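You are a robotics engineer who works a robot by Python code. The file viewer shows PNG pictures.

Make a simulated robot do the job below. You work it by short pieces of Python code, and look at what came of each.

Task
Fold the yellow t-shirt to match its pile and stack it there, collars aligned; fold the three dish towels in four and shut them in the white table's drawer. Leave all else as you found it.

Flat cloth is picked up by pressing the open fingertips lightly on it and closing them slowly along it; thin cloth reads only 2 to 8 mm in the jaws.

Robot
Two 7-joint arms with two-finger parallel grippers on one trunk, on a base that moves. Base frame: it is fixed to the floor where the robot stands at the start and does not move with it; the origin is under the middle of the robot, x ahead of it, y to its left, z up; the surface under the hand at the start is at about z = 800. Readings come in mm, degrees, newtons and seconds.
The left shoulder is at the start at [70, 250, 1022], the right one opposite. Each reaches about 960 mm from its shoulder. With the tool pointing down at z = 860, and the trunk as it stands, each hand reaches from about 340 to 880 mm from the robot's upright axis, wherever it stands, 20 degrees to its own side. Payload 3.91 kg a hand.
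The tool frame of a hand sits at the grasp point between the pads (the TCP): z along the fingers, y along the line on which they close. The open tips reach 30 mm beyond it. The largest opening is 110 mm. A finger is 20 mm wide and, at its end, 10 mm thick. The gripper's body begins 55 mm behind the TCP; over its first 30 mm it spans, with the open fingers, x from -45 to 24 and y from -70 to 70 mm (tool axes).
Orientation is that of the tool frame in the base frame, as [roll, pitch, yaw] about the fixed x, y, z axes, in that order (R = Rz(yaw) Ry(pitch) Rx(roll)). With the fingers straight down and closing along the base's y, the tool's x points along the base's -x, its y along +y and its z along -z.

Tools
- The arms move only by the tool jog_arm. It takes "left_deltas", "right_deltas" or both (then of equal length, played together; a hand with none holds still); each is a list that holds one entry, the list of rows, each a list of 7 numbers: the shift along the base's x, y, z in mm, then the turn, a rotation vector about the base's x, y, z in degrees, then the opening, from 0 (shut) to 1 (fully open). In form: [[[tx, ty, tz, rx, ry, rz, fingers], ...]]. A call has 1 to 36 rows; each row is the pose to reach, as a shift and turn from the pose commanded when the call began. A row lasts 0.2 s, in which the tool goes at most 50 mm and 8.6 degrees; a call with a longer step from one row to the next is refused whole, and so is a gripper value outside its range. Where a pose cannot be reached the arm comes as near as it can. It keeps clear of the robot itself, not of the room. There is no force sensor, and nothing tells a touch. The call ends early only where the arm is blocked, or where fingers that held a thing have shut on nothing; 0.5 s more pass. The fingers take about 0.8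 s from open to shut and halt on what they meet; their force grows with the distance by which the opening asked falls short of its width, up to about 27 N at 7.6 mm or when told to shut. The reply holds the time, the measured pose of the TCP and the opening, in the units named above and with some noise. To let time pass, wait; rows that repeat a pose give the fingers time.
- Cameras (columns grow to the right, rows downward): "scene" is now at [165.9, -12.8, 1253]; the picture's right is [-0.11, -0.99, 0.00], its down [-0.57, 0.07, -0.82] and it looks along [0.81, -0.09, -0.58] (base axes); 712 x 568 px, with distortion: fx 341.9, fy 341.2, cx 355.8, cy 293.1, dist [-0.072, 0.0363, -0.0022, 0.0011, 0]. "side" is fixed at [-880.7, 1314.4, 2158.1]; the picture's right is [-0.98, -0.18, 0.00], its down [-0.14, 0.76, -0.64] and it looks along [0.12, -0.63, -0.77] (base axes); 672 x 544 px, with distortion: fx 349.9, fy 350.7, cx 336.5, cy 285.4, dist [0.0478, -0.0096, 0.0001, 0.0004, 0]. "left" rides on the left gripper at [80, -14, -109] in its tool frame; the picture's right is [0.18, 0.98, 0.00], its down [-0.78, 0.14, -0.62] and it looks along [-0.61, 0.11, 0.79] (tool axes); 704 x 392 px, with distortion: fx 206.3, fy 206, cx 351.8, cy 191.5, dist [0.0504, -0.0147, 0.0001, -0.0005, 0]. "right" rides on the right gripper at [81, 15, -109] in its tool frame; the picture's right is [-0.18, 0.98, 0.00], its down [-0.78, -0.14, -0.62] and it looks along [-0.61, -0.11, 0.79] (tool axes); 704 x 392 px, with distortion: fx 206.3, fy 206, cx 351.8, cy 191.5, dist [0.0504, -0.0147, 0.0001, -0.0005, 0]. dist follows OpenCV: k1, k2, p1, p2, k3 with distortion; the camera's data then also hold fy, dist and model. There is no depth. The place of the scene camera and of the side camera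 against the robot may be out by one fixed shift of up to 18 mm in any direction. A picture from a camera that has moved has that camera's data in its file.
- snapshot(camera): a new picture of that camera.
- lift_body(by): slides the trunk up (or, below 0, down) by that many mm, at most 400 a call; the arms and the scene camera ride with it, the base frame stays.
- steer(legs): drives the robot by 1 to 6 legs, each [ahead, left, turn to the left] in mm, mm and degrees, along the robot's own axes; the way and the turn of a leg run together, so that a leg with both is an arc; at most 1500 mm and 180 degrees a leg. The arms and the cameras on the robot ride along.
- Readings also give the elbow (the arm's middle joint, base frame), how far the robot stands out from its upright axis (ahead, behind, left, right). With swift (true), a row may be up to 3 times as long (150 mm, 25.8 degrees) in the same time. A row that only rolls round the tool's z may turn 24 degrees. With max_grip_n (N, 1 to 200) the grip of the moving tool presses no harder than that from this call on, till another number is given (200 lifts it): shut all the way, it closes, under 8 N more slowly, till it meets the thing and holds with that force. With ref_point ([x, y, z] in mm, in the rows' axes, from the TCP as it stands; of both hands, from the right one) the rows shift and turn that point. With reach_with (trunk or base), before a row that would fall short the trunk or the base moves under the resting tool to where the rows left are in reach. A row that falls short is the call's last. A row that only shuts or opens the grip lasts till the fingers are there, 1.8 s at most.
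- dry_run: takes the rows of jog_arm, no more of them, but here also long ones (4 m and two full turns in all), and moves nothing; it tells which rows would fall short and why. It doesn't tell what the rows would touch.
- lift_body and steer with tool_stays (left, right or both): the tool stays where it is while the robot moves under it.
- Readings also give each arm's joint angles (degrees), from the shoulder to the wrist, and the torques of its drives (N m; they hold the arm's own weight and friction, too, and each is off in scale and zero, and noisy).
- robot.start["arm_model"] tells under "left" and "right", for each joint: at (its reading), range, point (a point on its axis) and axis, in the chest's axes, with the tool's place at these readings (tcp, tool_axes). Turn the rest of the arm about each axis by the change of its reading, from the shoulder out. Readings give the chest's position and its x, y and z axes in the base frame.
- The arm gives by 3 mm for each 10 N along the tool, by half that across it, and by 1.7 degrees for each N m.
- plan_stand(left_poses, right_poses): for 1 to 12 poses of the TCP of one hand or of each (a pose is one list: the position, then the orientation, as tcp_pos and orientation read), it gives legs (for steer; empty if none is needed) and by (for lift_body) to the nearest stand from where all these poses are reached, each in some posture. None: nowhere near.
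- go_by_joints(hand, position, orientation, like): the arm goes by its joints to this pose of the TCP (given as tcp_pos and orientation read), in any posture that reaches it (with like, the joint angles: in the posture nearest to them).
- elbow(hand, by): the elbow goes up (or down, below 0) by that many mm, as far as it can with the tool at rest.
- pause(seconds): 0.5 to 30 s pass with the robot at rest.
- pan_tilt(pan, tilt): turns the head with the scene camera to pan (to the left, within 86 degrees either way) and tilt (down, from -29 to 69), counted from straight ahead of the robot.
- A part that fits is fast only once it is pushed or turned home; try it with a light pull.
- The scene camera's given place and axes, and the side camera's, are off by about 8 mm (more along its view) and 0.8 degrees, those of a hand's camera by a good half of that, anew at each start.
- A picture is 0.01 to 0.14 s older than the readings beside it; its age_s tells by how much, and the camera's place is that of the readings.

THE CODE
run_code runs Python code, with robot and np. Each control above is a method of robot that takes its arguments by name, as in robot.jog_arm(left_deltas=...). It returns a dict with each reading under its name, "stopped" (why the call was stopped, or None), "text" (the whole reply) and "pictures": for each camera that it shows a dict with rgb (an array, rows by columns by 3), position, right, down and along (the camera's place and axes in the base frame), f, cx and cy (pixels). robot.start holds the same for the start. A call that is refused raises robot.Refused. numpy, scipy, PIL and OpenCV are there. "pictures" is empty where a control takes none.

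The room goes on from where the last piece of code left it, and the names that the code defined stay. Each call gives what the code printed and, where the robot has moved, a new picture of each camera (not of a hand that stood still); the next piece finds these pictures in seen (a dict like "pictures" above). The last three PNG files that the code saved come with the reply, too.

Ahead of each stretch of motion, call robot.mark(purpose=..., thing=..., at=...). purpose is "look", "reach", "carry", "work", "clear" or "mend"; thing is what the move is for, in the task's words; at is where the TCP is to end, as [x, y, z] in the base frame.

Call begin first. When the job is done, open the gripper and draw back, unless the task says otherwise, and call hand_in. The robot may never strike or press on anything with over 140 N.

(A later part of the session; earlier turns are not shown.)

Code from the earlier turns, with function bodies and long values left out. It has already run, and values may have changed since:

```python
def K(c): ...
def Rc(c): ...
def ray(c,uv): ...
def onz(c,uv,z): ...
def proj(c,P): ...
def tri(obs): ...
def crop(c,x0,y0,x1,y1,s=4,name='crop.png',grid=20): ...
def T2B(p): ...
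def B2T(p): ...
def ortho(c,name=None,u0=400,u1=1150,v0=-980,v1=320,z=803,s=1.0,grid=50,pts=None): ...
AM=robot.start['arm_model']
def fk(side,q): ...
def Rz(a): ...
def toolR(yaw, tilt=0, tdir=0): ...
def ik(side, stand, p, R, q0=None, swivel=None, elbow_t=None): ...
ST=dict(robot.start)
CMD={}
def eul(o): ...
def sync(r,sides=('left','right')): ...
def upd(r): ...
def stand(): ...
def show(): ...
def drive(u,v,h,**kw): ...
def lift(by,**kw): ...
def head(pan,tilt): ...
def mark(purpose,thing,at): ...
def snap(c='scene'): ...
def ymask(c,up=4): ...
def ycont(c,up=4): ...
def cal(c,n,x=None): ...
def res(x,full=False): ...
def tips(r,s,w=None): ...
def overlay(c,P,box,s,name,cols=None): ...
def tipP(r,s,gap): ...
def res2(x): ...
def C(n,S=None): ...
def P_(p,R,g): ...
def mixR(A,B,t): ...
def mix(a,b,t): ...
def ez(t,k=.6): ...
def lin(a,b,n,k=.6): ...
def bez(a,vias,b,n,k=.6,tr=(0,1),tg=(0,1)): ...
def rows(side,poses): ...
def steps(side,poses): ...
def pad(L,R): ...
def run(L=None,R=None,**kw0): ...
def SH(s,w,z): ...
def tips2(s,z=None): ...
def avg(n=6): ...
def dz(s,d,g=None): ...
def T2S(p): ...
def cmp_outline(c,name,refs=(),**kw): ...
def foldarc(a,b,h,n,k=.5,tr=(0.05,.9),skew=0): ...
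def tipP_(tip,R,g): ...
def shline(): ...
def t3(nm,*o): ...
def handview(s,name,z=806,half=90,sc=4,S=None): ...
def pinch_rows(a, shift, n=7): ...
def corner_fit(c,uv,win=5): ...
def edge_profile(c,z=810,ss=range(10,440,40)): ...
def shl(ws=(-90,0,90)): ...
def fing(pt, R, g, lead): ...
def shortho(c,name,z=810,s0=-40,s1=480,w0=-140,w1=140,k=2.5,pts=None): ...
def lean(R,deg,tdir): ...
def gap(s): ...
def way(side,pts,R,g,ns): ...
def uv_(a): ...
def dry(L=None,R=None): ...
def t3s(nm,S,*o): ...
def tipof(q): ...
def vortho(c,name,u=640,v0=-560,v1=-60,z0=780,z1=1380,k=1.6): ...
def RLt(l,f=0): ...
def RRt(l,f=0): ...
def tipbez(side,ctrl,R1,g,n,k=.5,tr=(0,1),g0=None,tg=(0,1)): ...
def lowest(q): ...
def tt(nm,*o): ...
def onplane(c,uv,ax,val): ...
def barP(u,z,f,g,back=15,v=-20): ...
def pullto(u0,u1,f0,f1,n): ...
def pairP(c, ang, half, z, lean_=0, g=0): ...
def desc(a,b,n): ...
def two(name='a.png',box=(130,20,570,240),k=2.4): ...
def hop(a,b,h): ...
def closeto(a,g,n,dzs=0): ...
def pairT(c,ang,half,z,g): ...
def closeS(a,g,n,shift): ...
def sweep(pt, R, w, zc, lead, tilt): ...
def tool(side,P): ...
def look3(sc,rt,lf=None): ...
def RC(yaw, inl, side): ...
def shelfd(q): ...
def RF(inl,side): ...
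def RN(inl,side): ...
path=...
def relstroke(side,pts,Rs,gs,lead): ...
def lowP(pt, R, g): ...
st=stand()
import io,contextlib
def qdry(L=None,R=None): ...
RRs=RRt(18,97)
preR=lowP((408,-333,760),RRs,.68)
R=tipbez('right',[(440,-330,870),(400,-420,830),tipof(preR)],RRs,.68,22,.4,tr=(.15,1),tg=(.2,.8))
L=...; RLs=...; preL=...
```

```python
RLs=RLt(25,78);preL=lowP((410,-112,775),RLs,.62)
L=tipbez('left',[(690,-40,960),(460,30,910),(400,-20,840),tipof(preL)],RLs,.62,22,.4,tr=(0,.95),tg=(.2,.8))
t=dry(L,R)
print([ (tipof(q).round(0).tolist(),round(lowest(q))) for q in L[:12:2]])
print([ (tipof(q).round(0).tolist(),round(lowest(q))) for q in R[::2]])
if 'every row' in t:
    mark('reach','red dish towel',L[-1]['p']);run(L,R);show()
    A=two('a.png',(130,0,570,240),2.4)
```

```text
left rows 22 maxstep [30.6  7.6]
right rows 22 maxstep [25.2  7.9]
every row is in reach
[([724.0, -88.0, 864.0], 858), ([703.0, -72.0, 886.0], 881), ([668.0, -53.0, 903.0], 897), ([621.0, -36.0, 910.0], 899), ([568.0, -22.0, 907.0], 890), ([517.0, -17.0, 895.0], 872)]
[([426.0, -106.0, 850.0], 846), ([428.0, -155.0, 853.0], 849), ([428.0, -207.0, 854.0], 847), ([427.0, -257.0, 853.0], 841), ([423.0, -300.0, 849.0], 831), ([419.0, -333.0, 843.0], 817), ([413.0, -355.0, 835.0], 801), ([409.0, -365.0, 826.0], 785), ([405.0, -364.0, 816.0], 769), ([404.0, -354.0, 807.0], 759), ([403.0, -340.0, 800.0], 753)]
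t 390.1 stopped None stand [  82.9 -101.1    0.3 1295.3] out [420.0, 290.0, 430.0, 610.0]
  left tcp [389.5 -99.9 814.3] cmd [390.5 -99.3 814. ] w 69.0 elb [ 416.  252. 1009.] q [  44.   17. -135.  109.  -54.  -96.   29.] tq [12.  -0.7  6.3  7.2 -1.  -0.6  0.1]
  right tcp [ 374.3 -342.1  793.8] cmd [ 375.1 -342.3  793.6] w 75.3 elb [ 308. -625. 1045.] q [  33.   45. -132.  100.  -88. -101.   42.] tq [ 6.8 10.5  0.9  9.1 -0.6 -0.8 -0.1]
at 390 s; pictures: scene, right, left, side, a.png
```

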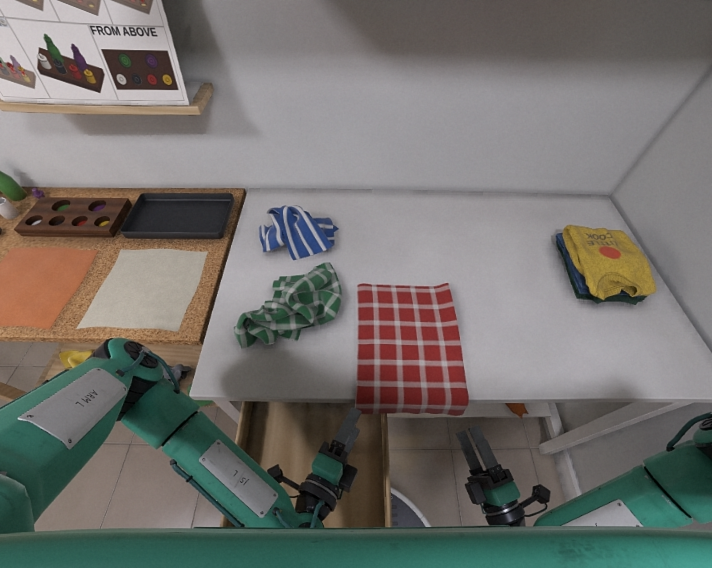

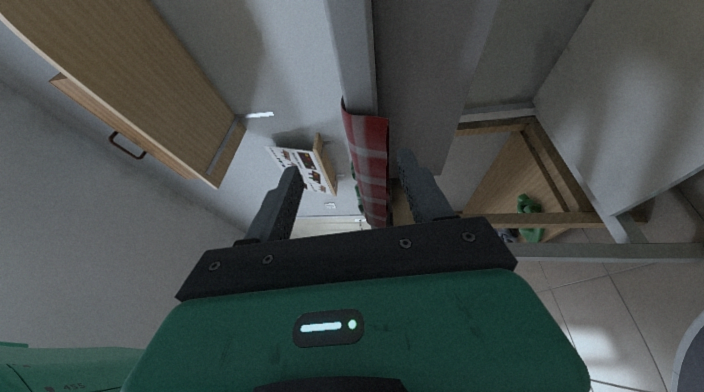

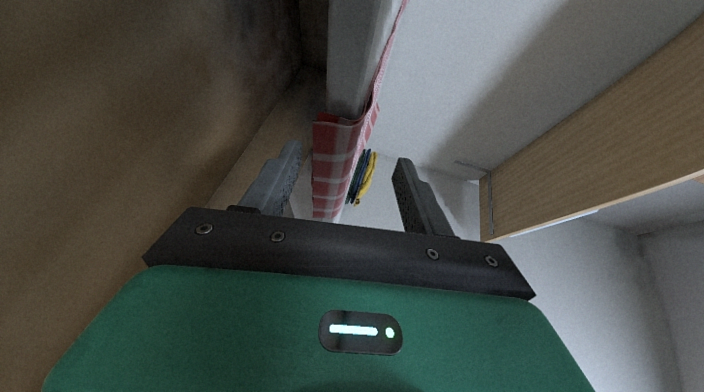

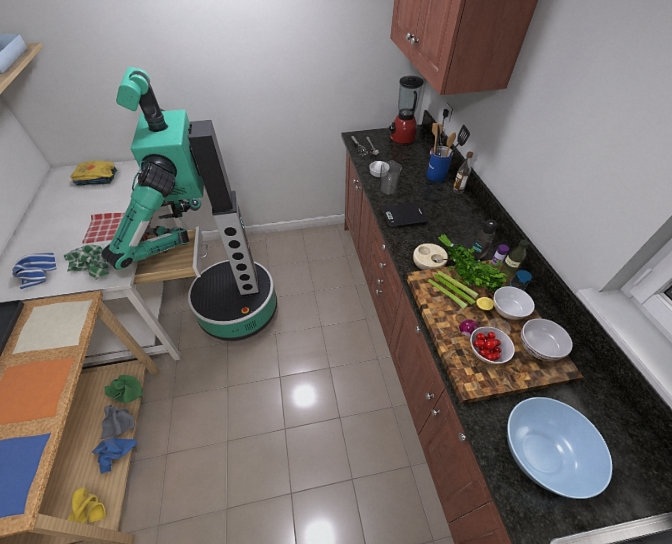

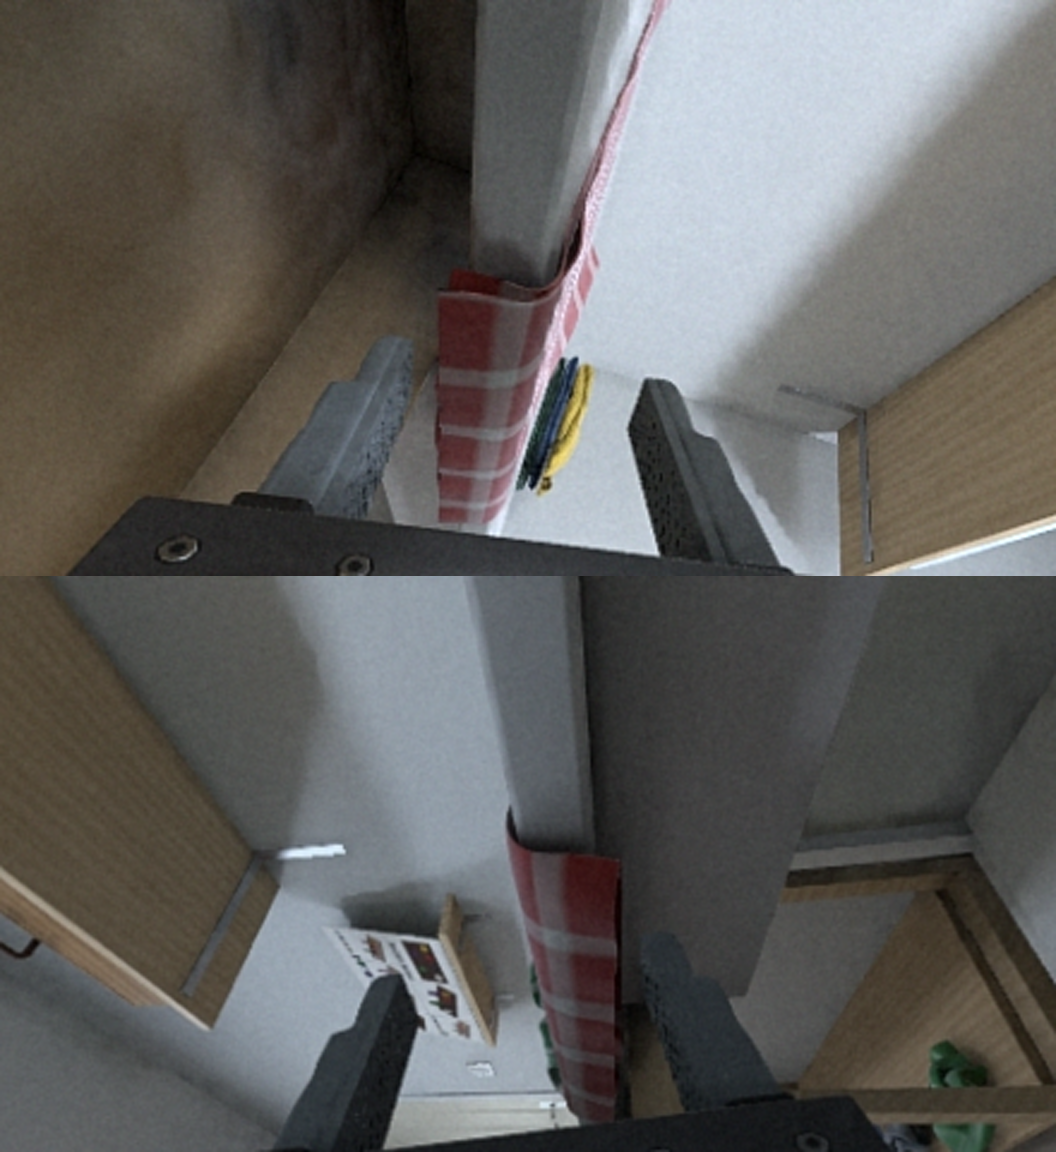

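```python
S={n:snap(n) for n in('scene','left','right')}
crop(S['scene'],340,385,490,445,8,'a.png',10);crop(S['left'],280,80,400,180,9,'b.png',10);crop(S['right'],320,80,440,180,9,'c.png',10)
```

```text
at 390 s; pictures: a.png, b.png, c.png
```

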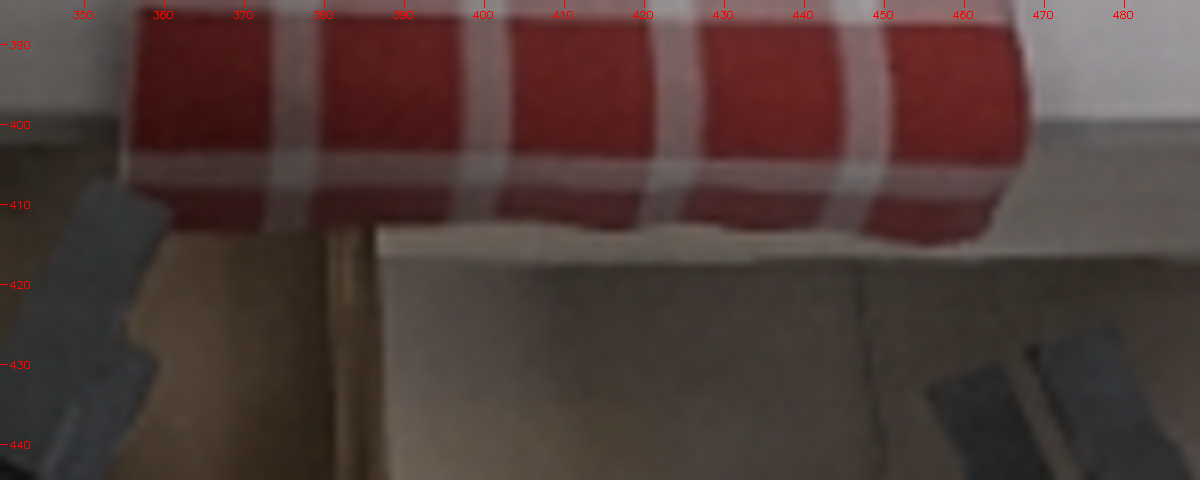

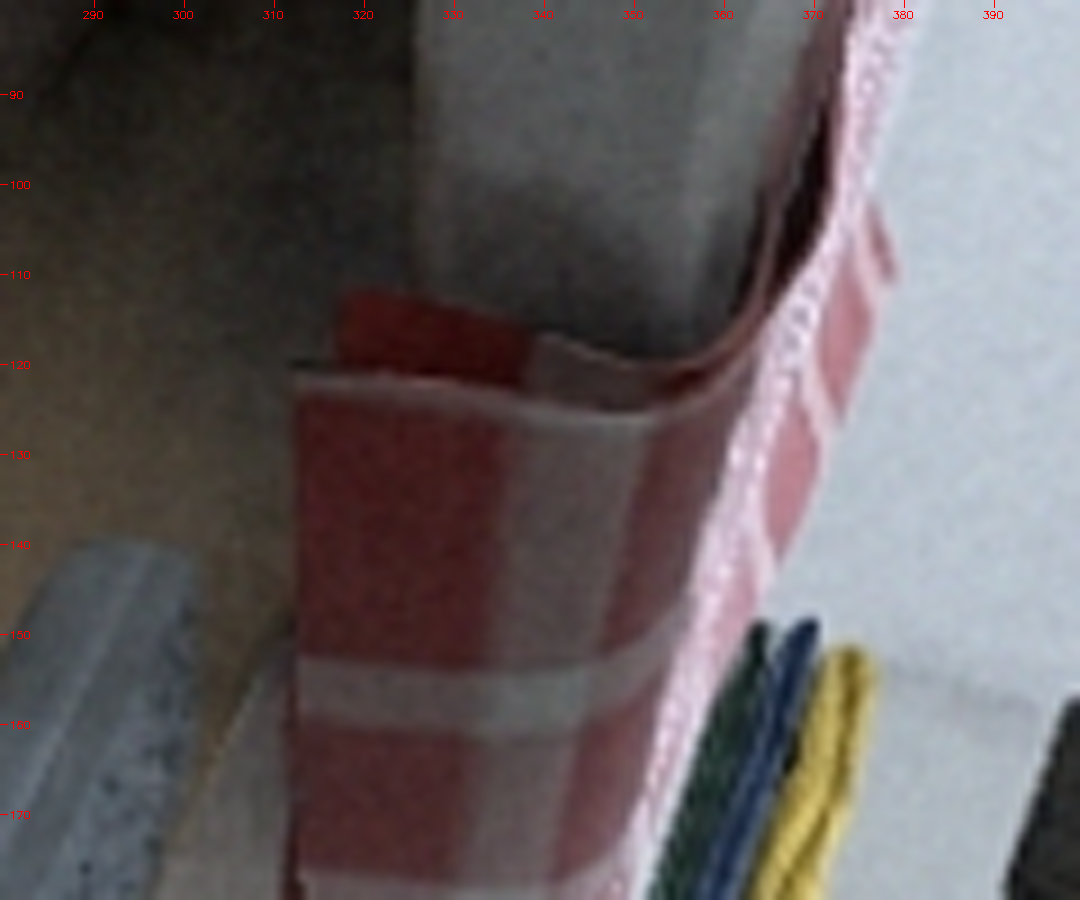

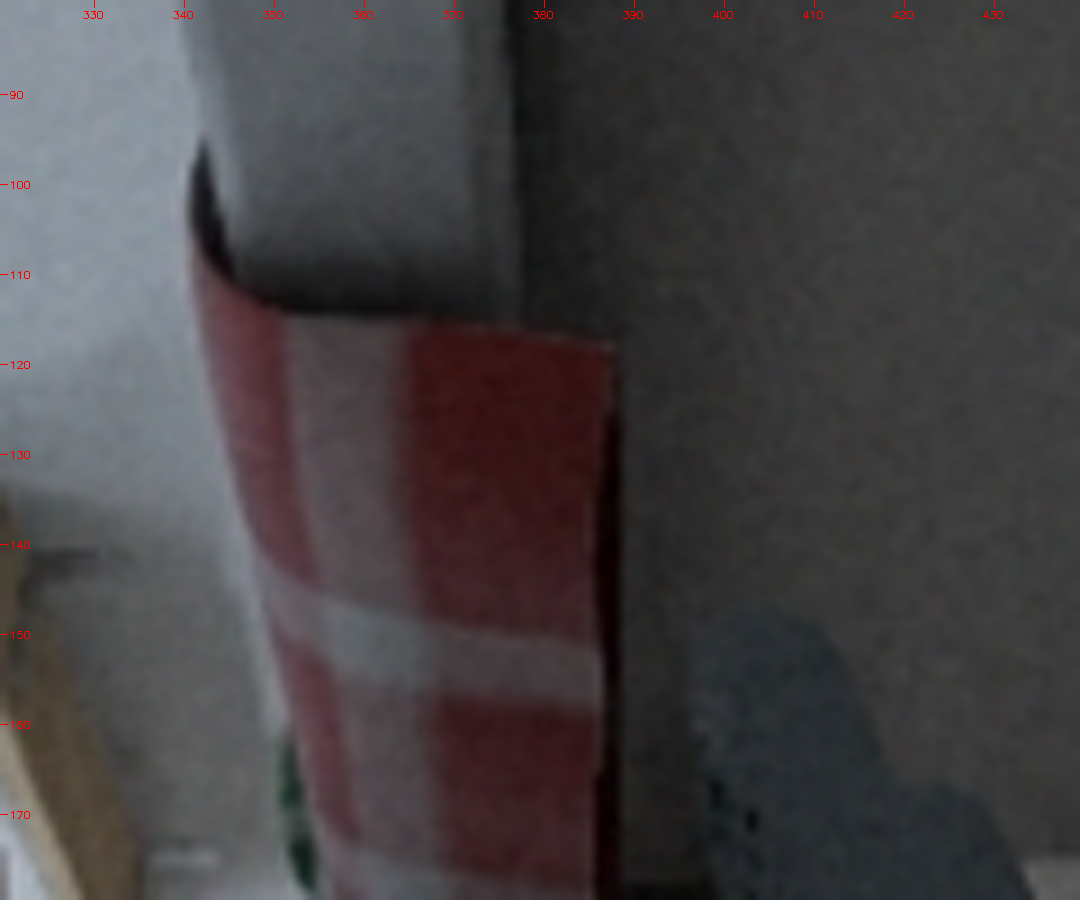

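```python
p1=t3s('L s1 edge',S,('scene',(375.2,413.5)),('left',(312.5,156)))
p2=t3s('L x1',S,('scene',(376.5,405.8)),('left',(338.5,156.5)))
p3=t3s('R s4 edge',S,('scene',(445,413.6)),('right',(386,155)))
p4=t3s('R x1',S,('scene',(447.8,407)),('right',(361,151.5)))
p5=t3s('R corner',S,('scene',(463,413.5)),('right',(387.5,118)))
cl=C('left',S);cr=C('right',S)
for v in(-105,-108,-111):
    print(v,'top corner',onplane(cl,(312.3,121),1,v).round(1),'low corner',onplane(cl,(317,112.3),1,v).round(1),'bend',onplane(cl,(356,125),1,v).round(1),onplane(cl,(372,105),1,v).round(1))
for uv in[(326,100),(358,100),(365,85)]: print('L table',onplane(cl,uv,0,452).round(1))
for uv in[(377,100),(372,100),(346,100)]: print('R table',onplane(cr,uv,0,455).round(1))
for uv in[(387.5,118),(365,115),(350,113.5),(341,105)]: print('R prof',onplane(cr,uv,1,-338).round(1))
```

```text
L s1 edge [ 434.1 -147.2  772.6] [0.2 0.5]
L x1 [ 443.9 -148.6  795.7] [0. 0.]
R s4 edge [ 438.3 -300.3  766.1] [2.3 4.9]
R x1 [ 444.7 -301.5  791.4] [2.3 4.7]
R corner [ 439.1 -342.   762.7] [2.9 7.7]
-105 top corner [ 436.8 -105.   771.6] low corner [ 447.  -105.   771.7] bend [ 448.  -105.   804.6] [ 476.  -105.   811.4]
-108 top corner [ 439.5 -108.   770.5] low corner [ 449.9 -108.   770.6] bend [ 450.9 -108.   804.4] [ 479.6 -108.   811.3]
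-111 top corner [ 442.2 -111.   769.5] low corner [ 452.8 -111.   769.6] bend [ 453.9 -111.   804.1] [ 483.2 -111.   811.2]
L table [452.  -94.8 777. ]
L table [452.  -85.  801.3]
L table [452.  -71.9 803.6]
R table [ 455.  -355.6  773.2]
R table [ 455.  -356.2  777.3]
R table [ 455.  -359.   798.9]
R prof [ 453.6 -338.   765.2]
R prof [ 461.2 -338.   785.6]
R prof [ 465.8 -338.   800.1]
R prof [ 480.7 -338.   810.4]
at 390 s; pictures: none, as the robot has not moved
```

```python
ptsL=[(420,-114,764),(440,-119,759),(458,-123,759),(461,-123,765),(458,-123,769.5),(451,-123,773.5),(444,-123,780),(439,-123,788),(437,-123,797)]
ptsR=[(420,-333,757),(440,-331,756),(457,-329,758),(460,-329,765),(456,-329,770),(448,-329,775),(440,-329,783),(435,-329,792),(433,-329,801)]
L=[lowP(p,RLs,g) for p,g in zip(ptsL,[.62]*5+[.58,.52,.46,.4])]
R=[lowP(p,RRs,g) for p,g in zip(ptsR,[.68]*5+[.62,.55,.48,.4])]
t=dry(L,R)
if 'every row' in t:
    mark('reach','red dish towel',L[-1]['p']);run(L,R);show()
    A=two('a.png',(260,80,460,200),5)
```

```text
left rows 9 maxstep [21.2  0. ]
right rows 9 maxstep [20.1  0. ]
every row is in reach
t 392.4 stopped None stand [  82.9 -101.1    0.3 1295.6] out [380.0, 290.0, 460.0, 630.0]
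  left tcp [ 414.1 -111.1  824.1] cmd [ 415.  -110.3  824.2] w 44.1 elb [385. 285. 996.] q [  39.   22. -123.  109.  -57.  -86.   23.] tq [11.5 -0.   6.8  7.6 -1.2 -0.6  0. ]
  right tcp [ 401.7 -338.7  819.7] cmd [ 402.  -338.3  819.4] w 44.1 elb [ 283. -649. 1061.] q [  30.   51. -121.  104.  -91.  -92.   40.] tq [ 6.6 12.4  2.2  9.9 -0.8 -0.8 -0.2]
at 392 s; pictures: scene, right, left, side, a.png
```

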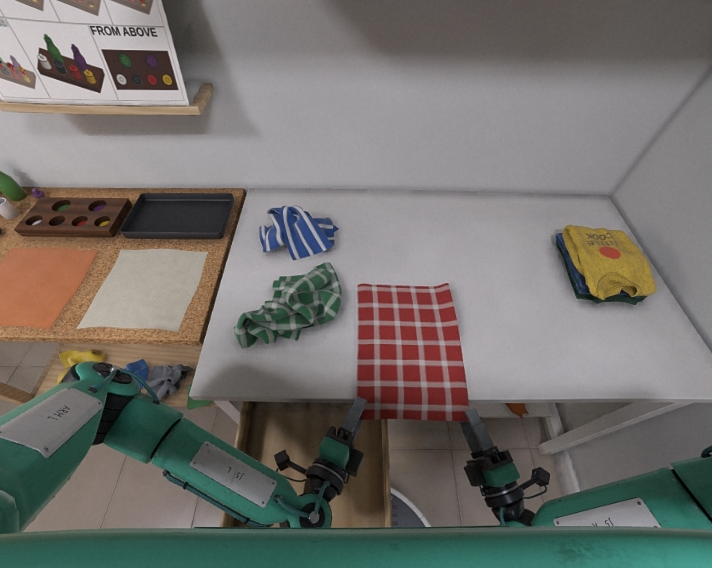

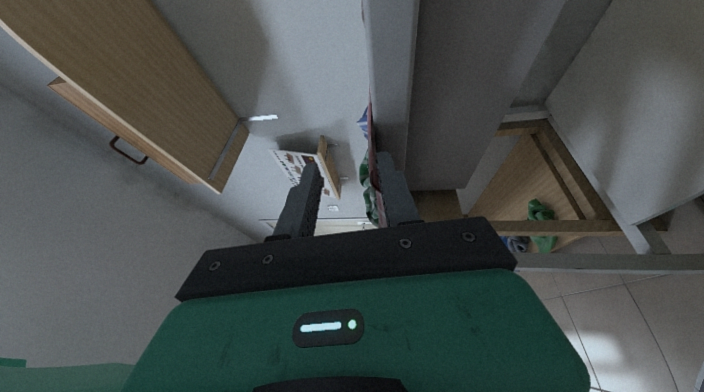

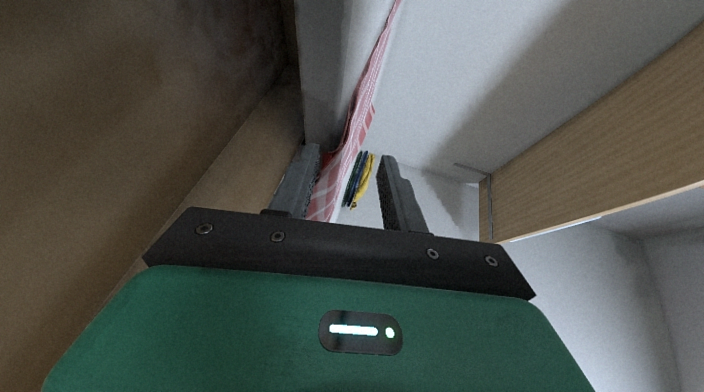

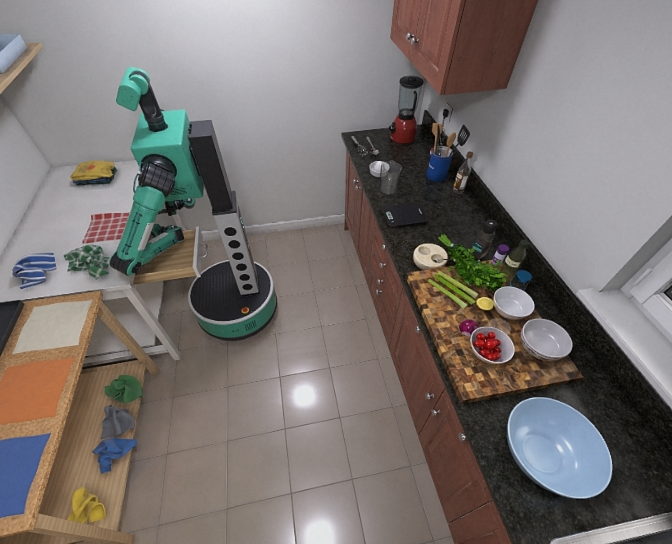

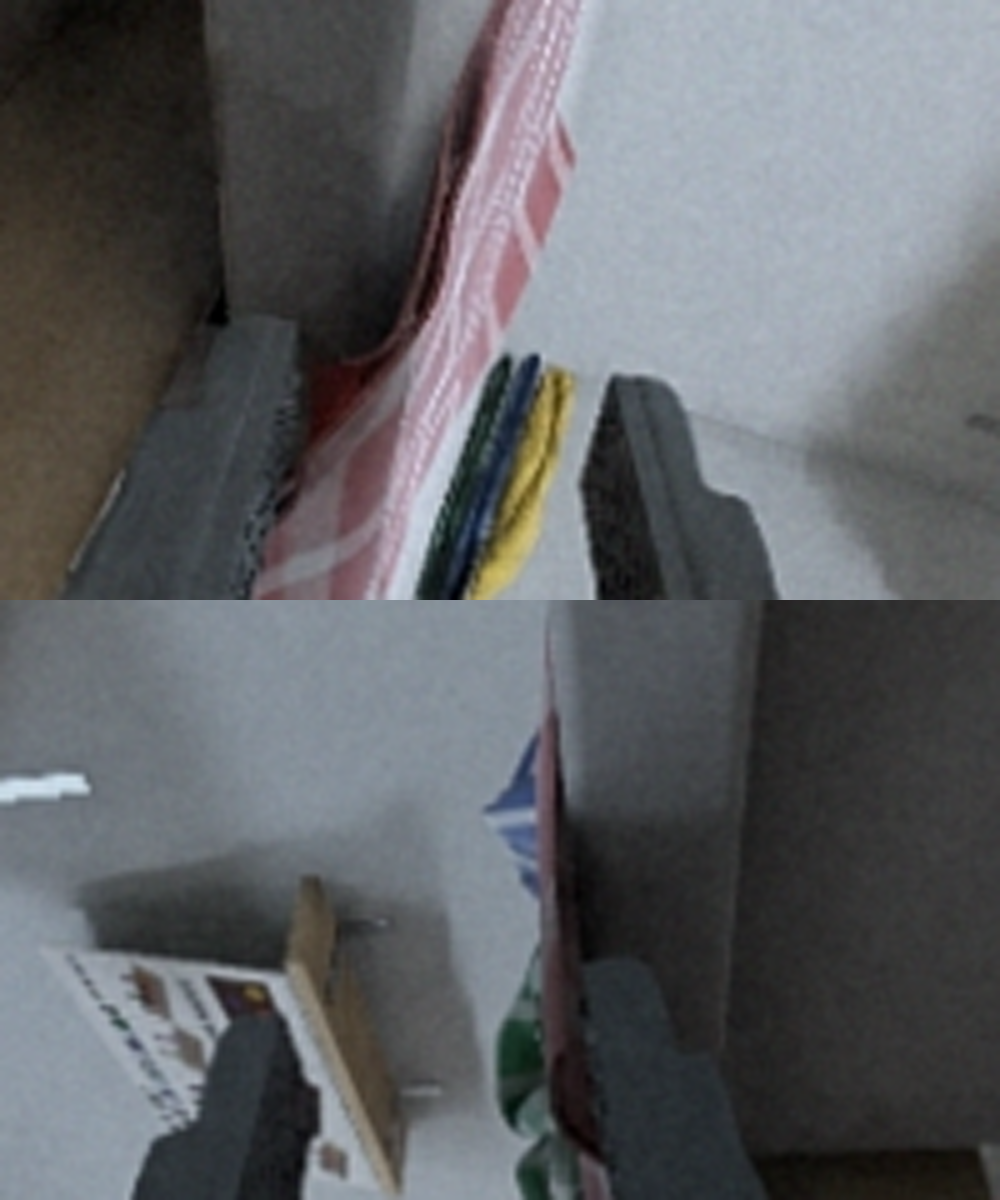

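```python
S={n:snap(n) for n in('scene','left','right')}
crop(S['scene'],335,380,495,450,7,'a.png',10);crop(S['left'],290,120,370,220,10,'b.png',10)
cl=C('left',S)
for nm,uv in[('lower edge',(321,154)),('lower bend',(338,149)),('top',(345,145)),('top end',(316,180))]:
    for v in(-104,-110): 
        P=onplane(cl,uv,1,v);print(nm,P.round(1),tool('left',P))
```

```text
lower edge [ 426.1 -104.   801. ] [ 13.4 -20.   12. ]
lower edge [ 430.2 -110.   799.7] [  9.8 -20.4  18.4]
lower bend [ 434.5 -104.   810.1] [16.1 -9.4 17.7]
lower bend [ 439.1 -110.   809.2] [12.6 -9.2 24.5]
top [ 439.7 -104.   813.5] [17.9 -5.  21.7]
top [ 444.5 -110.   812.8] [14.5 -4.6 28.6]
top end [ 406.6 -104.   805. ] [  5.  -20.3  -6. ]
top end [ 409.7 -110.   803.9] [  1.  -20.7  -0.5]
at 392 s; pictures: a.png, b.png
```

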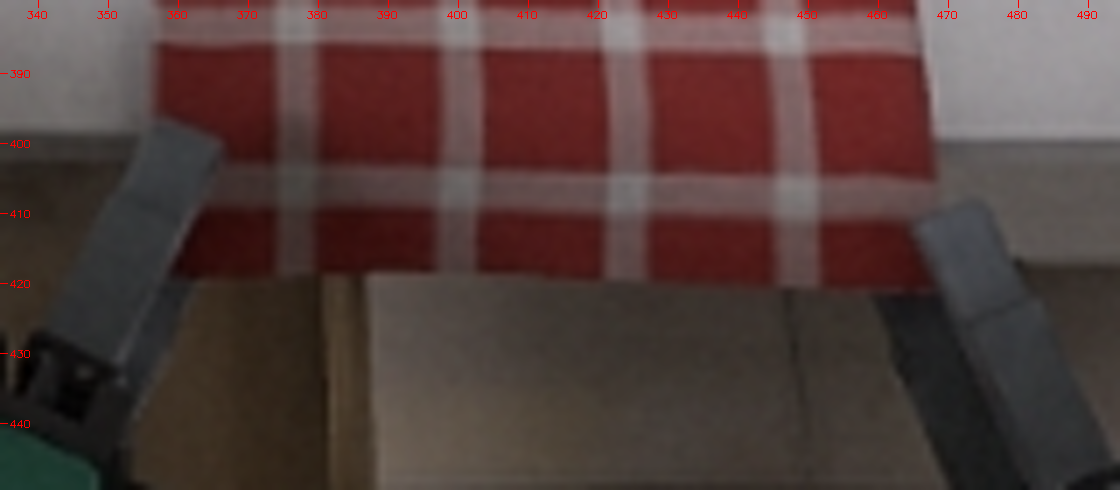

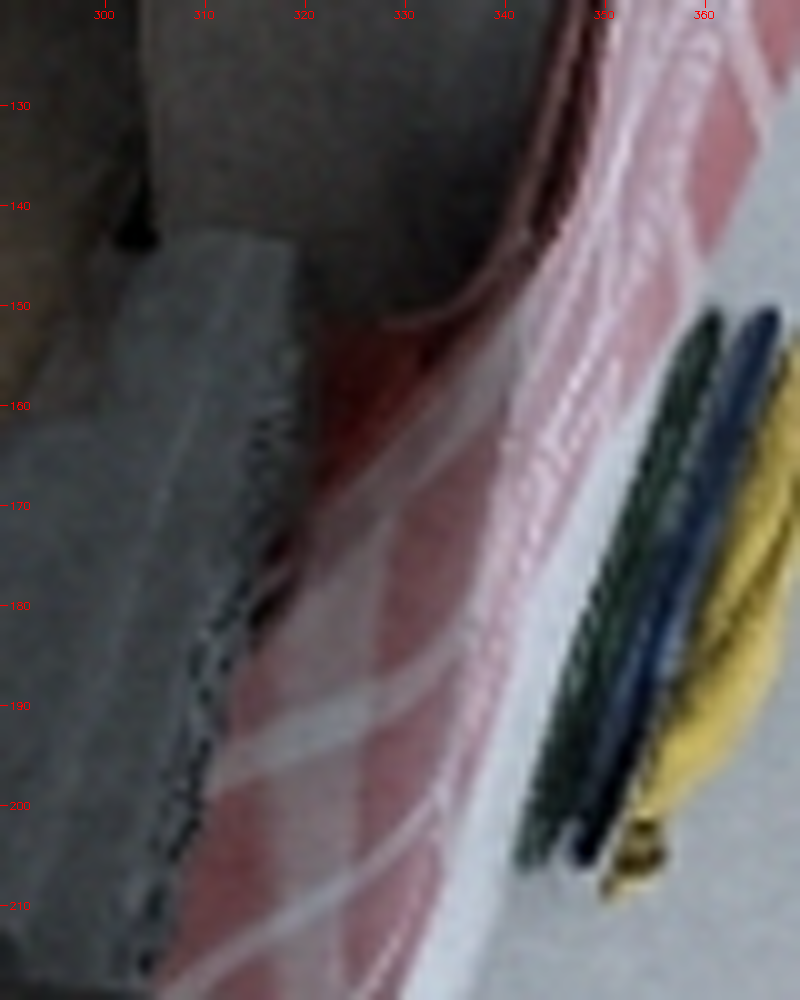

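```python
gs=[.32,.24,.16,.09,.04,0,0]
L=[lowP((437-3*min(1,(i+1)/4),-123,797+4*min(1,(i+1)/4)),RLs,max(g,.02)) for i,g in enumerate(gs)]
R=[lowP((433,-329,801+2*min(1,(i+1)/4)),RRs,max(g,.02)) for i,g in enumerate(gs)]
for Q in(L,R):
    for q,g in zip(Q,gs): q['g']=g
mark('reach','red dish towel',L[-1]['p']);run(L,R);show()
S={n:snap(n) for n in('scene','left','right')}
crop(S['scene'],335,380,495,450,7,'b.png',10)
A=two('a.png',(260,80,460,200),5)
```

```text
t 394.0 stopped None stand [  82.9 -101.1    0.3 1295.4] out [380.0, 290.0, 460.0, 630.0]
  left tcp [ 407.3 -111.2  808.1] cmd [ 407.6 -110.3  807.7] w 2.7 elb [380. 279. 990.] q [  38.   21. -124.  107.  -58.  -87.   25.] tq [10.5 -0.8  6.5  7.1 -1.1 -0.4  0.1]
  right tcp [ 404.4 -338.6  800.8] cmd [ 404.5 -338.3  800.6] w 2.7 elb [ 283. -642. 1050.] q [  29.   49. -120.  101.  -90.  -92.   42.] tq [ 6.2 11.3  2.6  9.5 -0.7 -0.8 -0.2]
at 394 s; pictures: scene, right, left, side, b.png, a.png
```

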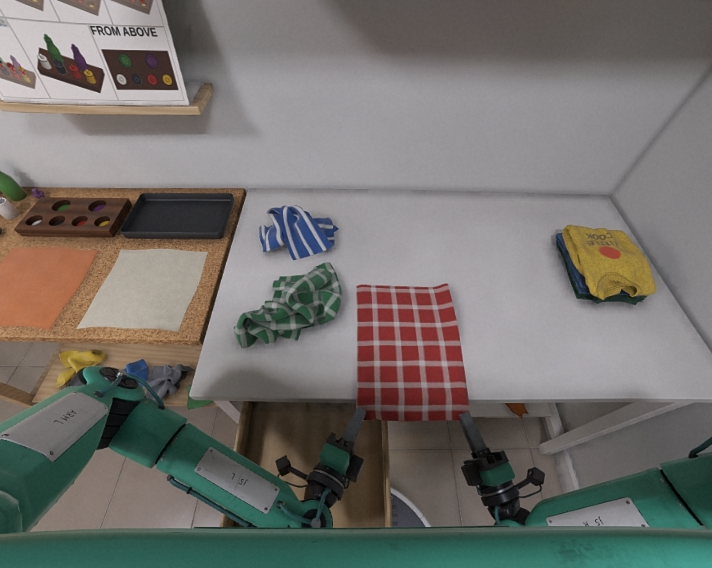

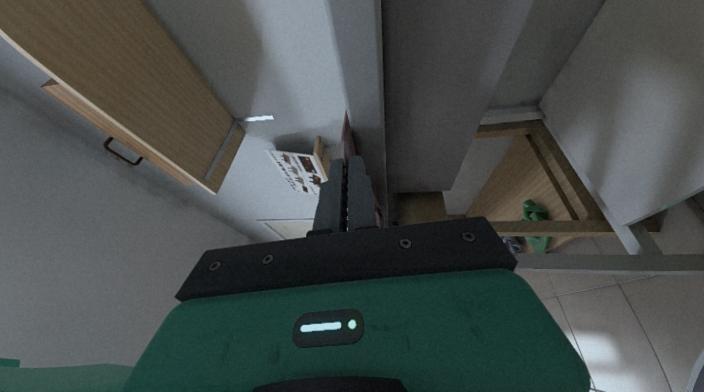

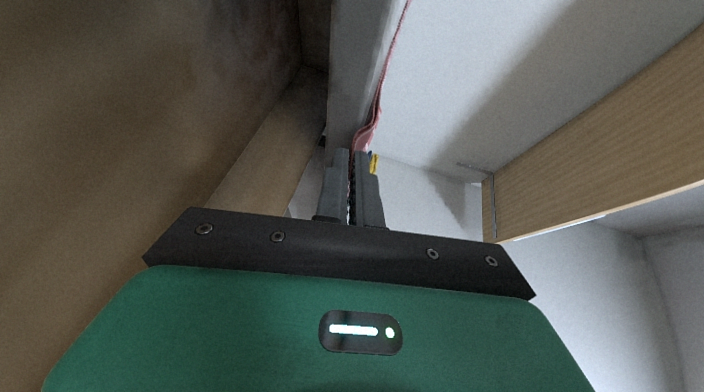

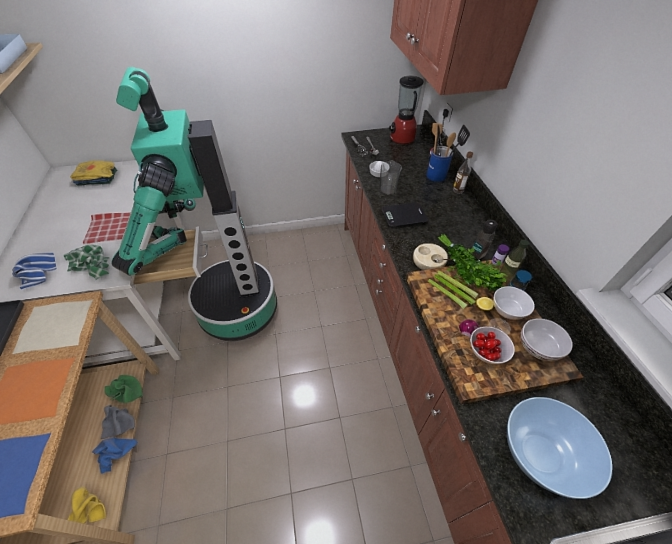

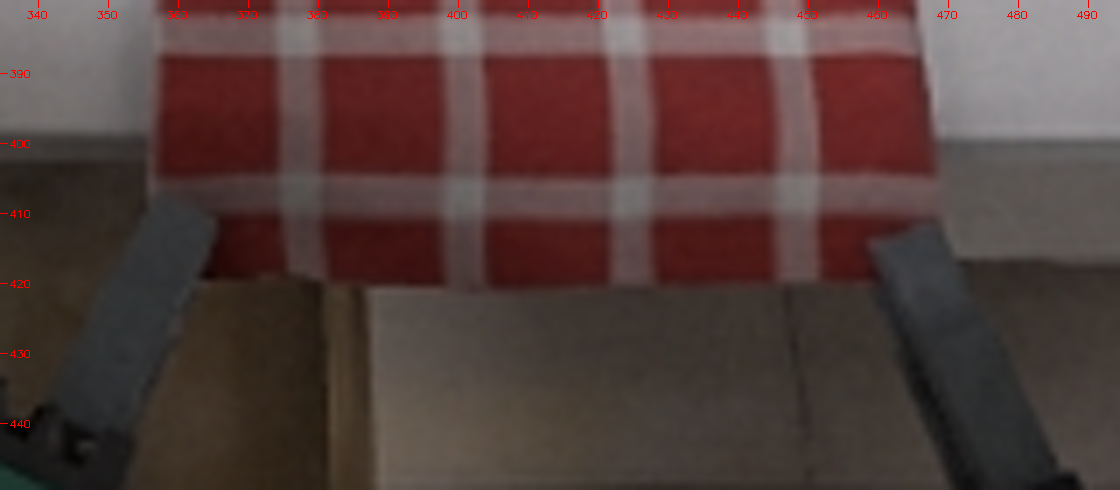

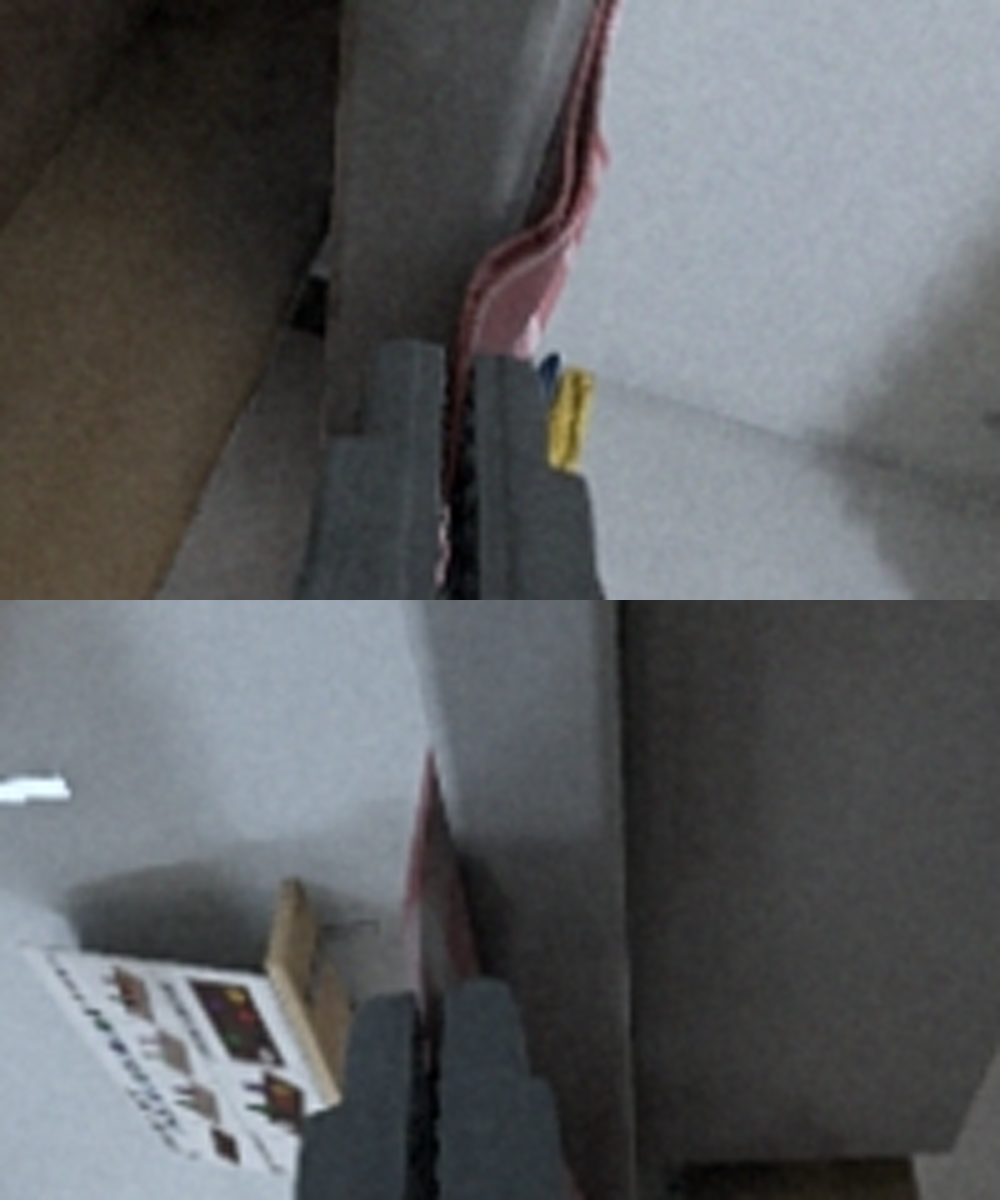

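```python
print(path)
from scipy.interpolate import CubicSpline,PchipInterpolator
def spl(keys,n,k=.4,wrot=3.0):
    # keys: rows of (u,v,z,f,lL,lR,...) ; smooth, roughly even speed
    K_=np.array(keys,float);d=np.r_[0,np.cumsum(np.hypot(np.linalg.norm(np.diff(K_[:,:3],axis=0),axis=1),wrot*np.abs(np.diff(K_[:,3]))))]
    cs=PchipInterpolator(d/d[-1],K_)
    return [cs(ez((i+1)/n,k)) for i in range(n)]
tl=tipof(CMD['left']);tr_=tipof(CMD['right']);print(tl,tr_)
SP=tl[1]-tr_[1];vc=(tl[1]+tr_[1])/2
def pairD(k,g=0):
    u,v,z,fL,fR,lL,lR=k
    return tipP_((u,v+SP/2,z),RLt(lL,fL),g),tipP_((u,v-SP/2,z),RRt(lR,fR),g)
keys=[(434,vc,803,78,97,25,18),(450,vc,870,52,60,23,17),(465,vc,960,22,24,19,15),(470,vc,1050,-5,-5,15,12),(465,vc+15,1120,-18,-18,13,11),(440,vc+110,1125,-22,-18,12,10),(415,-15,1085,-24,-15,12,10),(410,-15,1040,-20,-12,12,10)]
Q=[pairD(k) for k in spl(keys,30)];L=[q[0] for q in Q];R=[q[1] for q in Q]
t=dry(L,R)
lay=[(410,-15,1040,-20,-12,12,10),(390,-15,1005,-16,-10,12,10),(330,-15,950,-8,-4,12,10),(260,-15,885,0,0,12,10),(212,-15,840,0,0,12,10),(260,-15,820,-5,-5,12,10),(330,-15,770,0,0,11,9),(366,-15,714,10,10,10,8)]
Q2=[pairD(k) for k in spl(lay,16)]
t=qdry(L[1::2]+[q[0] for q in Q2],R[1::2]+[q[1] for q in Q2]);print(t)
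```

```text
[(-103, 1293), (-110, 1285), (-121, 1273), (-134, 1259), (-148, 1244), (-164, 1227), (-182, 1207), (-202, 1185), (-224, 1161), (-248, 1135), (-272, 1109), (-295, 1083), (-316, 1059), (-335, 1037), (-350, 1019), (-359, 1007), (-362, 1002)]
[ 434.2 -123.   802.1] [ 432.9 -329.   804.1]
left rows 30 maxstep [30.8  6.5]
right rows 30 maxstep [31.2  7.1]
right hand would fall short: row 9, 10, 11, 12, 13, 14, 15, 16, 17, 18, 19, 20, 21, 22, 23, 24, 25, 26, 27, 28, 29, 30 (row 9: joint 4 at its end (1 is at the shoulder); short by 16.0 mm and 5.0 degrees; another posture of the arm reaches the last pose; with reach_with the robot looks for a place from which the rows are in reach)
left hand would fall short: row 19, 20, 21, 22, 23, 24, 25, 26 (row 19: joint 4 at its end (1 is at the shoulder); short by 31.0 mm and 3.0 degrees; another posture of the arm reaches the last pose; with reach_with the robot looks for a place from which the rows are in reach)
right hand would fall short: row 5, 6, 7, 8, 9, 10, 11, 12, 13, 14, 15, 16, 17, 18, 19, 20, 21, 22, 23, 24, 25 (row 5: joint 4 at its end (1 is at the shoulder); short by 37.0 mm and 12.0 degrees; another posture of the arm reaches the last pose; with reach_with the robot looks for a place from which the rows are in reach)
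at 394 s; pictures: scene, side
```

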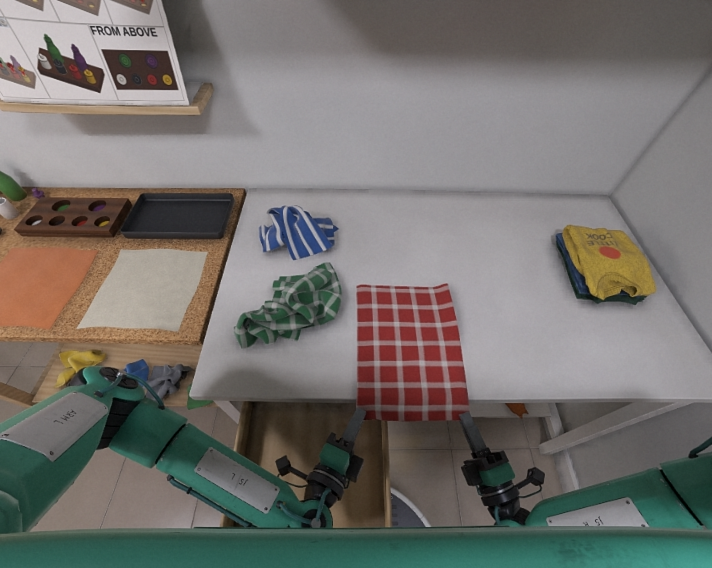

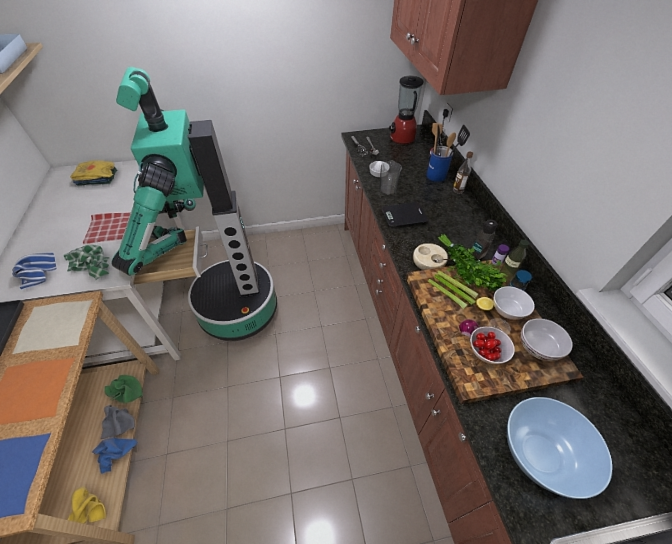

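```python
def iktrace(s,Q,st=None,every=3,q0=None):
    st=stand() if st is None else st
    q=np.array(ST[s+'_joint angles']) if q0 is None else q0
    for i,p in enumerate(Q):
        q,e,el=ik(s,st,p['p'],p['R'],q)
        if i%every==0 or i==len(Q)-1: print(s,i,q.round(0),round(e,1),'tip',tipof(p).round(0),'elb',el.round(0),'wr',(p['p']-190*p['R'][:,2]).round(0))
    return q
iktrace('left',L);iktrace('right',R)
P,RR,pts,_=fk('left',np.array(ST['left_joint angles']));print(np.round(pts),P)
```

```text
left 0 [  39.   22. -123.  110.  -54.  -85.   24.] 0.0 tip [ 436. -123.  812.] elb [385. 286. 997.] wr [244. -31. 866.]
left 3 [  43.   25. -118.  122.  -35.  -83.   19.] 0.0 tip [ 445. -123.  847.] elb [ 404.  303. 1022.] wr [270. -34. 946.]
left 6 [  50.   26. -108.  131.   -9.  -83.   15.] 0.0 tip [ 454. -123.  891.] elb [ 432.  310. 1055.] wr [ 311.  -40. 1036.]
left 9 [ 57.  26. -95. 134.  25. -85.  12.] 0.0 tip [ 463. -123.  944.] elb [ 464.  308. 1097.] wr [ 369.  -49. 1129.]
left 12 [ 64.  25. -82. 130.  59. -87.   9.] 0.0 tip [ 468. -123. 1003.] elb [ 490.  301. 1136.] wr [ 438.  -59. 1211.]
left 15 [ 69.  22. -72. 122.  86. -93.   7.] 0.0 tip [ 470. -122. 1070.] elb [ 509.  286. 1167.] wr [ 503.  -67. 1280.]
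left 18 [ 71.  24. -66. 119. 102. -98.   7.] 0.0 tip [ 462.  -97. 1122.] elb [ 512.  295. 1186.] wr [ 532.  -48. 1324.]
left 21 [  69.   36.  -62.  126.  108. -101.    4.] 0.0 tip [ 440.  -14. 1125.] elb [ 470.  372. 1186.] wr [ 521.   32. 1325.]
left 24 [  64.   50.  -59.  131.  110. -101.   -5.] 0.0 tip [ 423.   64. 1107.] elb [ 403.  445. 1187.] wr [ 509.  110. 1304.]
left 27 [ 59.  55. -60. 133. 106. -99. -10.] 0.0 tip [ 413.   88. 1073.] elb [ 368.  468. 1180.] wr [ 498.  134. 1271.]
left 29 [ 55.  56. -62. 135.  99. -96. -12.] 0.0 tip [ 410.   88. 1040.] elb [ 354.  473. 1170.] wr [ 484.  134. 1242.]
right 0 [  31.   52. -121.  106.  -86.  -88.   41.] 0.0 tip [ 436. -329.  812.] elb [ 286. -654. 1068.] wr [ 227. -397.  807.]
right 3 [  39.   61. -121.  124.  -67.  -72.   35.] 0.0 tip [ 445. -329.  847.] elb [ 282. -693. 1130.] wr [ 246. -395.  913.]
right 6 [  53.   70. -120.  140.  -33.  -58.   22.] 0.0 tip [ 454. -329.  891.] elb [ 277. -720. 1197.] wr [ 292. -392. 1025.]
right 9 [  71.   74. -112.  144.   22.  -53.   -2.] 13.0 tip [ 463. -329.  944.] elb [ 281. -728. 1246.] wr [ 358. -387. 1128.]
right 12 [  85.   71. -103.  142.   71.  -65.  -17.] 0.0 tip [ 468. -329. 1003.] elb [ 307. -722. 1279.] wr [ 435. -380. 1214.]
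right 15 [ 93.  66. -97. 133. 102. -79. -23.] 0.0 tip [ 470. -328. 1070.] elb [ 343. -705. 1305.] wr [ 504. -372. 1283.]
right 18 [ 98.  59. -94. 128. 116. -86. -20.] 0.0 tip [ 462. -303. 1122.] elb [ 379. -683. 1325.] wr [ 529. -344. 1327.]
right 21 [ 98.  46. -93. 130. 115. -81.  -6.] 0.0 tip [ 440. -220. 1125.] elb [ 448. -624. 1338.] wr [ 507. -258. 1331.]
right 24 [ 97.  33. -94. 129. 111. -74.   5.] 0.0 tip [ 423. -142. 1107.] elb [ 503. -549. 1340.] wr [ 485. -180. 1315.]
right 27 [ 95.  28. -98. 130. 103. -71.  10.] 0.0 tip [ 413. -118. 1073.] elb [ 519. -520. 1328.] wr [ 466. -156. 1283.]
right 29 [  93.   27. -101.  131.   96.  -68.   12.] 0.0 tip [ 410. -118. 1040.] elb [ 522. -516. 1312.] wr [ 455. -156. 1252.]
[[  66.  175.    1.]
 [  66.  250.    1.]
 [ 135.  294.  -87.]
 [ 290.  380. -305.]
 [ 251.  283. -363.]
 [ 147.   71. -451.]
 [ 196.   47. -461.]] [ 316.1   -9.5 -485.2]
at 394 s; pictures: none, as the robot has not moved
```

```python
keys=[(434,vc,803,78,97,25,18),(470,vc,865,52,60,23,17),(510,vc,950,20,22,19,15),(530,vc,1040,-3,-3,15,12),(510,vc+20,1125,-12,-12,13,11),(460,vc+120,1130,-22,-14,12,10),(420,-15,1085,-26,-15,12,10),(410,-15,1040,-24,-12,12,10)]
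Q=[pairD(k) for k in spl(keys,30)];L=[q[0] for q in Q];R=[q[1] for q in Q]
print(qdry(L,None));print(qdry(None,R));print(qdry(L,R))
lay=[(410,-15,1040,-24,-12,12,10),(390,-15,1005,-20,-10,12,10),(330,-15,950,-14,-6,12,10),(260,-15,885,-8,-4,12,10),(212,-15,840,-6,-6,12,10),(260,-15,820,-8,-8,12,10),(330,-15,770,0,0,11,9),(366,-15,714,10,10,10,8)]
Q2=[pairD(k) for k in spl(lay,16)]
t=qdry(L[1::2]+[q[0] for q in Q2],R[1::2]+[q[1] for q in Q2]);print(t)
```

```text
every row is in reach
every row is in reach
every row is in reach
left hand would fall short: row 19, 20, 21, 22, 23, 24, 25 (row 19: joint 4 at its end (1 is at the shoulder); short by 7.0 mm and 1.0 degrees; another posture of the arm reaches the last pose; with reach_with the robot looks for a place from which the rows are in reach)
right hand would fall short: row 23, 24 (row 23: the arm would meet the robot's body; short by 39.0 mm and 1.0 degrees; another posture of the arm reaches the last pose; with reach_with the robot looks for a place from which the rows are in reach)
at 394 s; pictures: scene, side
```

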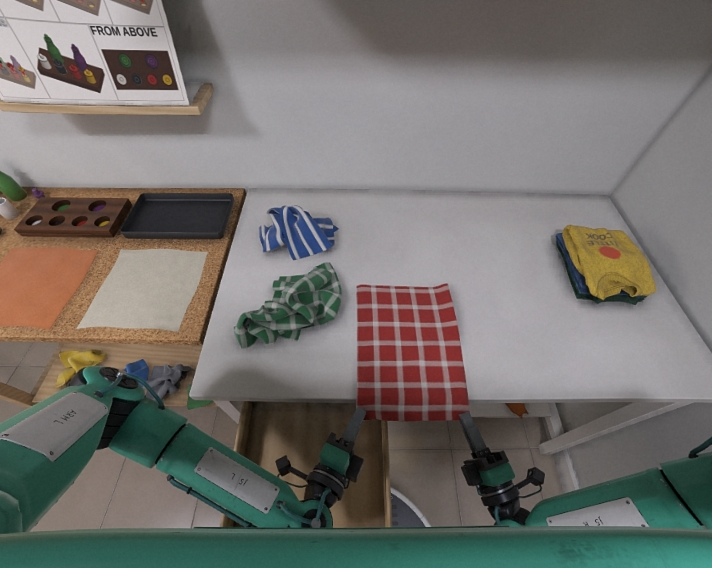

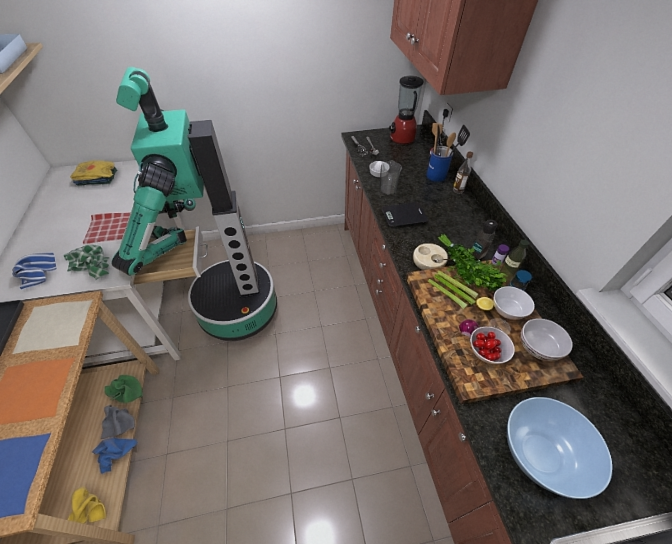

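```python
keys=[(434,vc,803,78,97,25,18),(470,vc,865,52,60,23,17),(510,vc,950,22,24,19,15),(535,vc,1040,2,2,15,12),(540,vc,1135,-4,-4,12,10)]
Q=[pairD(k) for k in spl(keys,20)];L=[q[0] for q in Q];R=[q[1] for q in Q]
t=dry(L,R)
if 'every row' in t:
    mark('carry','red dish towel',L[-1]['p']);run(L,R);show()
```

```text
left rows 20 maxstep [23.3  6.2]
right rows 20 maxstep [23.6  7.5]
every row is in reach
t 399.2 stopped None stand [  82.9 -101.1    0.3 1295.8] out [520.0, 290.0, 450.0, 660.0]
  left tcp [ 542.4 -116.9 1164.7] cmd [ 542.  -116.8 1164.3] w 2.7 elb [ 532.  279. 1251.] q [ 82.  22. -73. 113.  93. -94.   1.] tq [21.9 -0.5 12.4  0.4  0.  -0.   0.1]
  right tcp [ 542.  -333.8 1164.6] cmd [ 542.1 -334.2 1164.5] w 2.7 elb [ 364. -687. 1369.] q [ 111.   60. -104.  124.  108.  -80.  -28.] tq [14.  -7.9 11.1 -1.7  0.4 -0.2 -0.2]
at 400 s; pictures: scene, right, left, side
```

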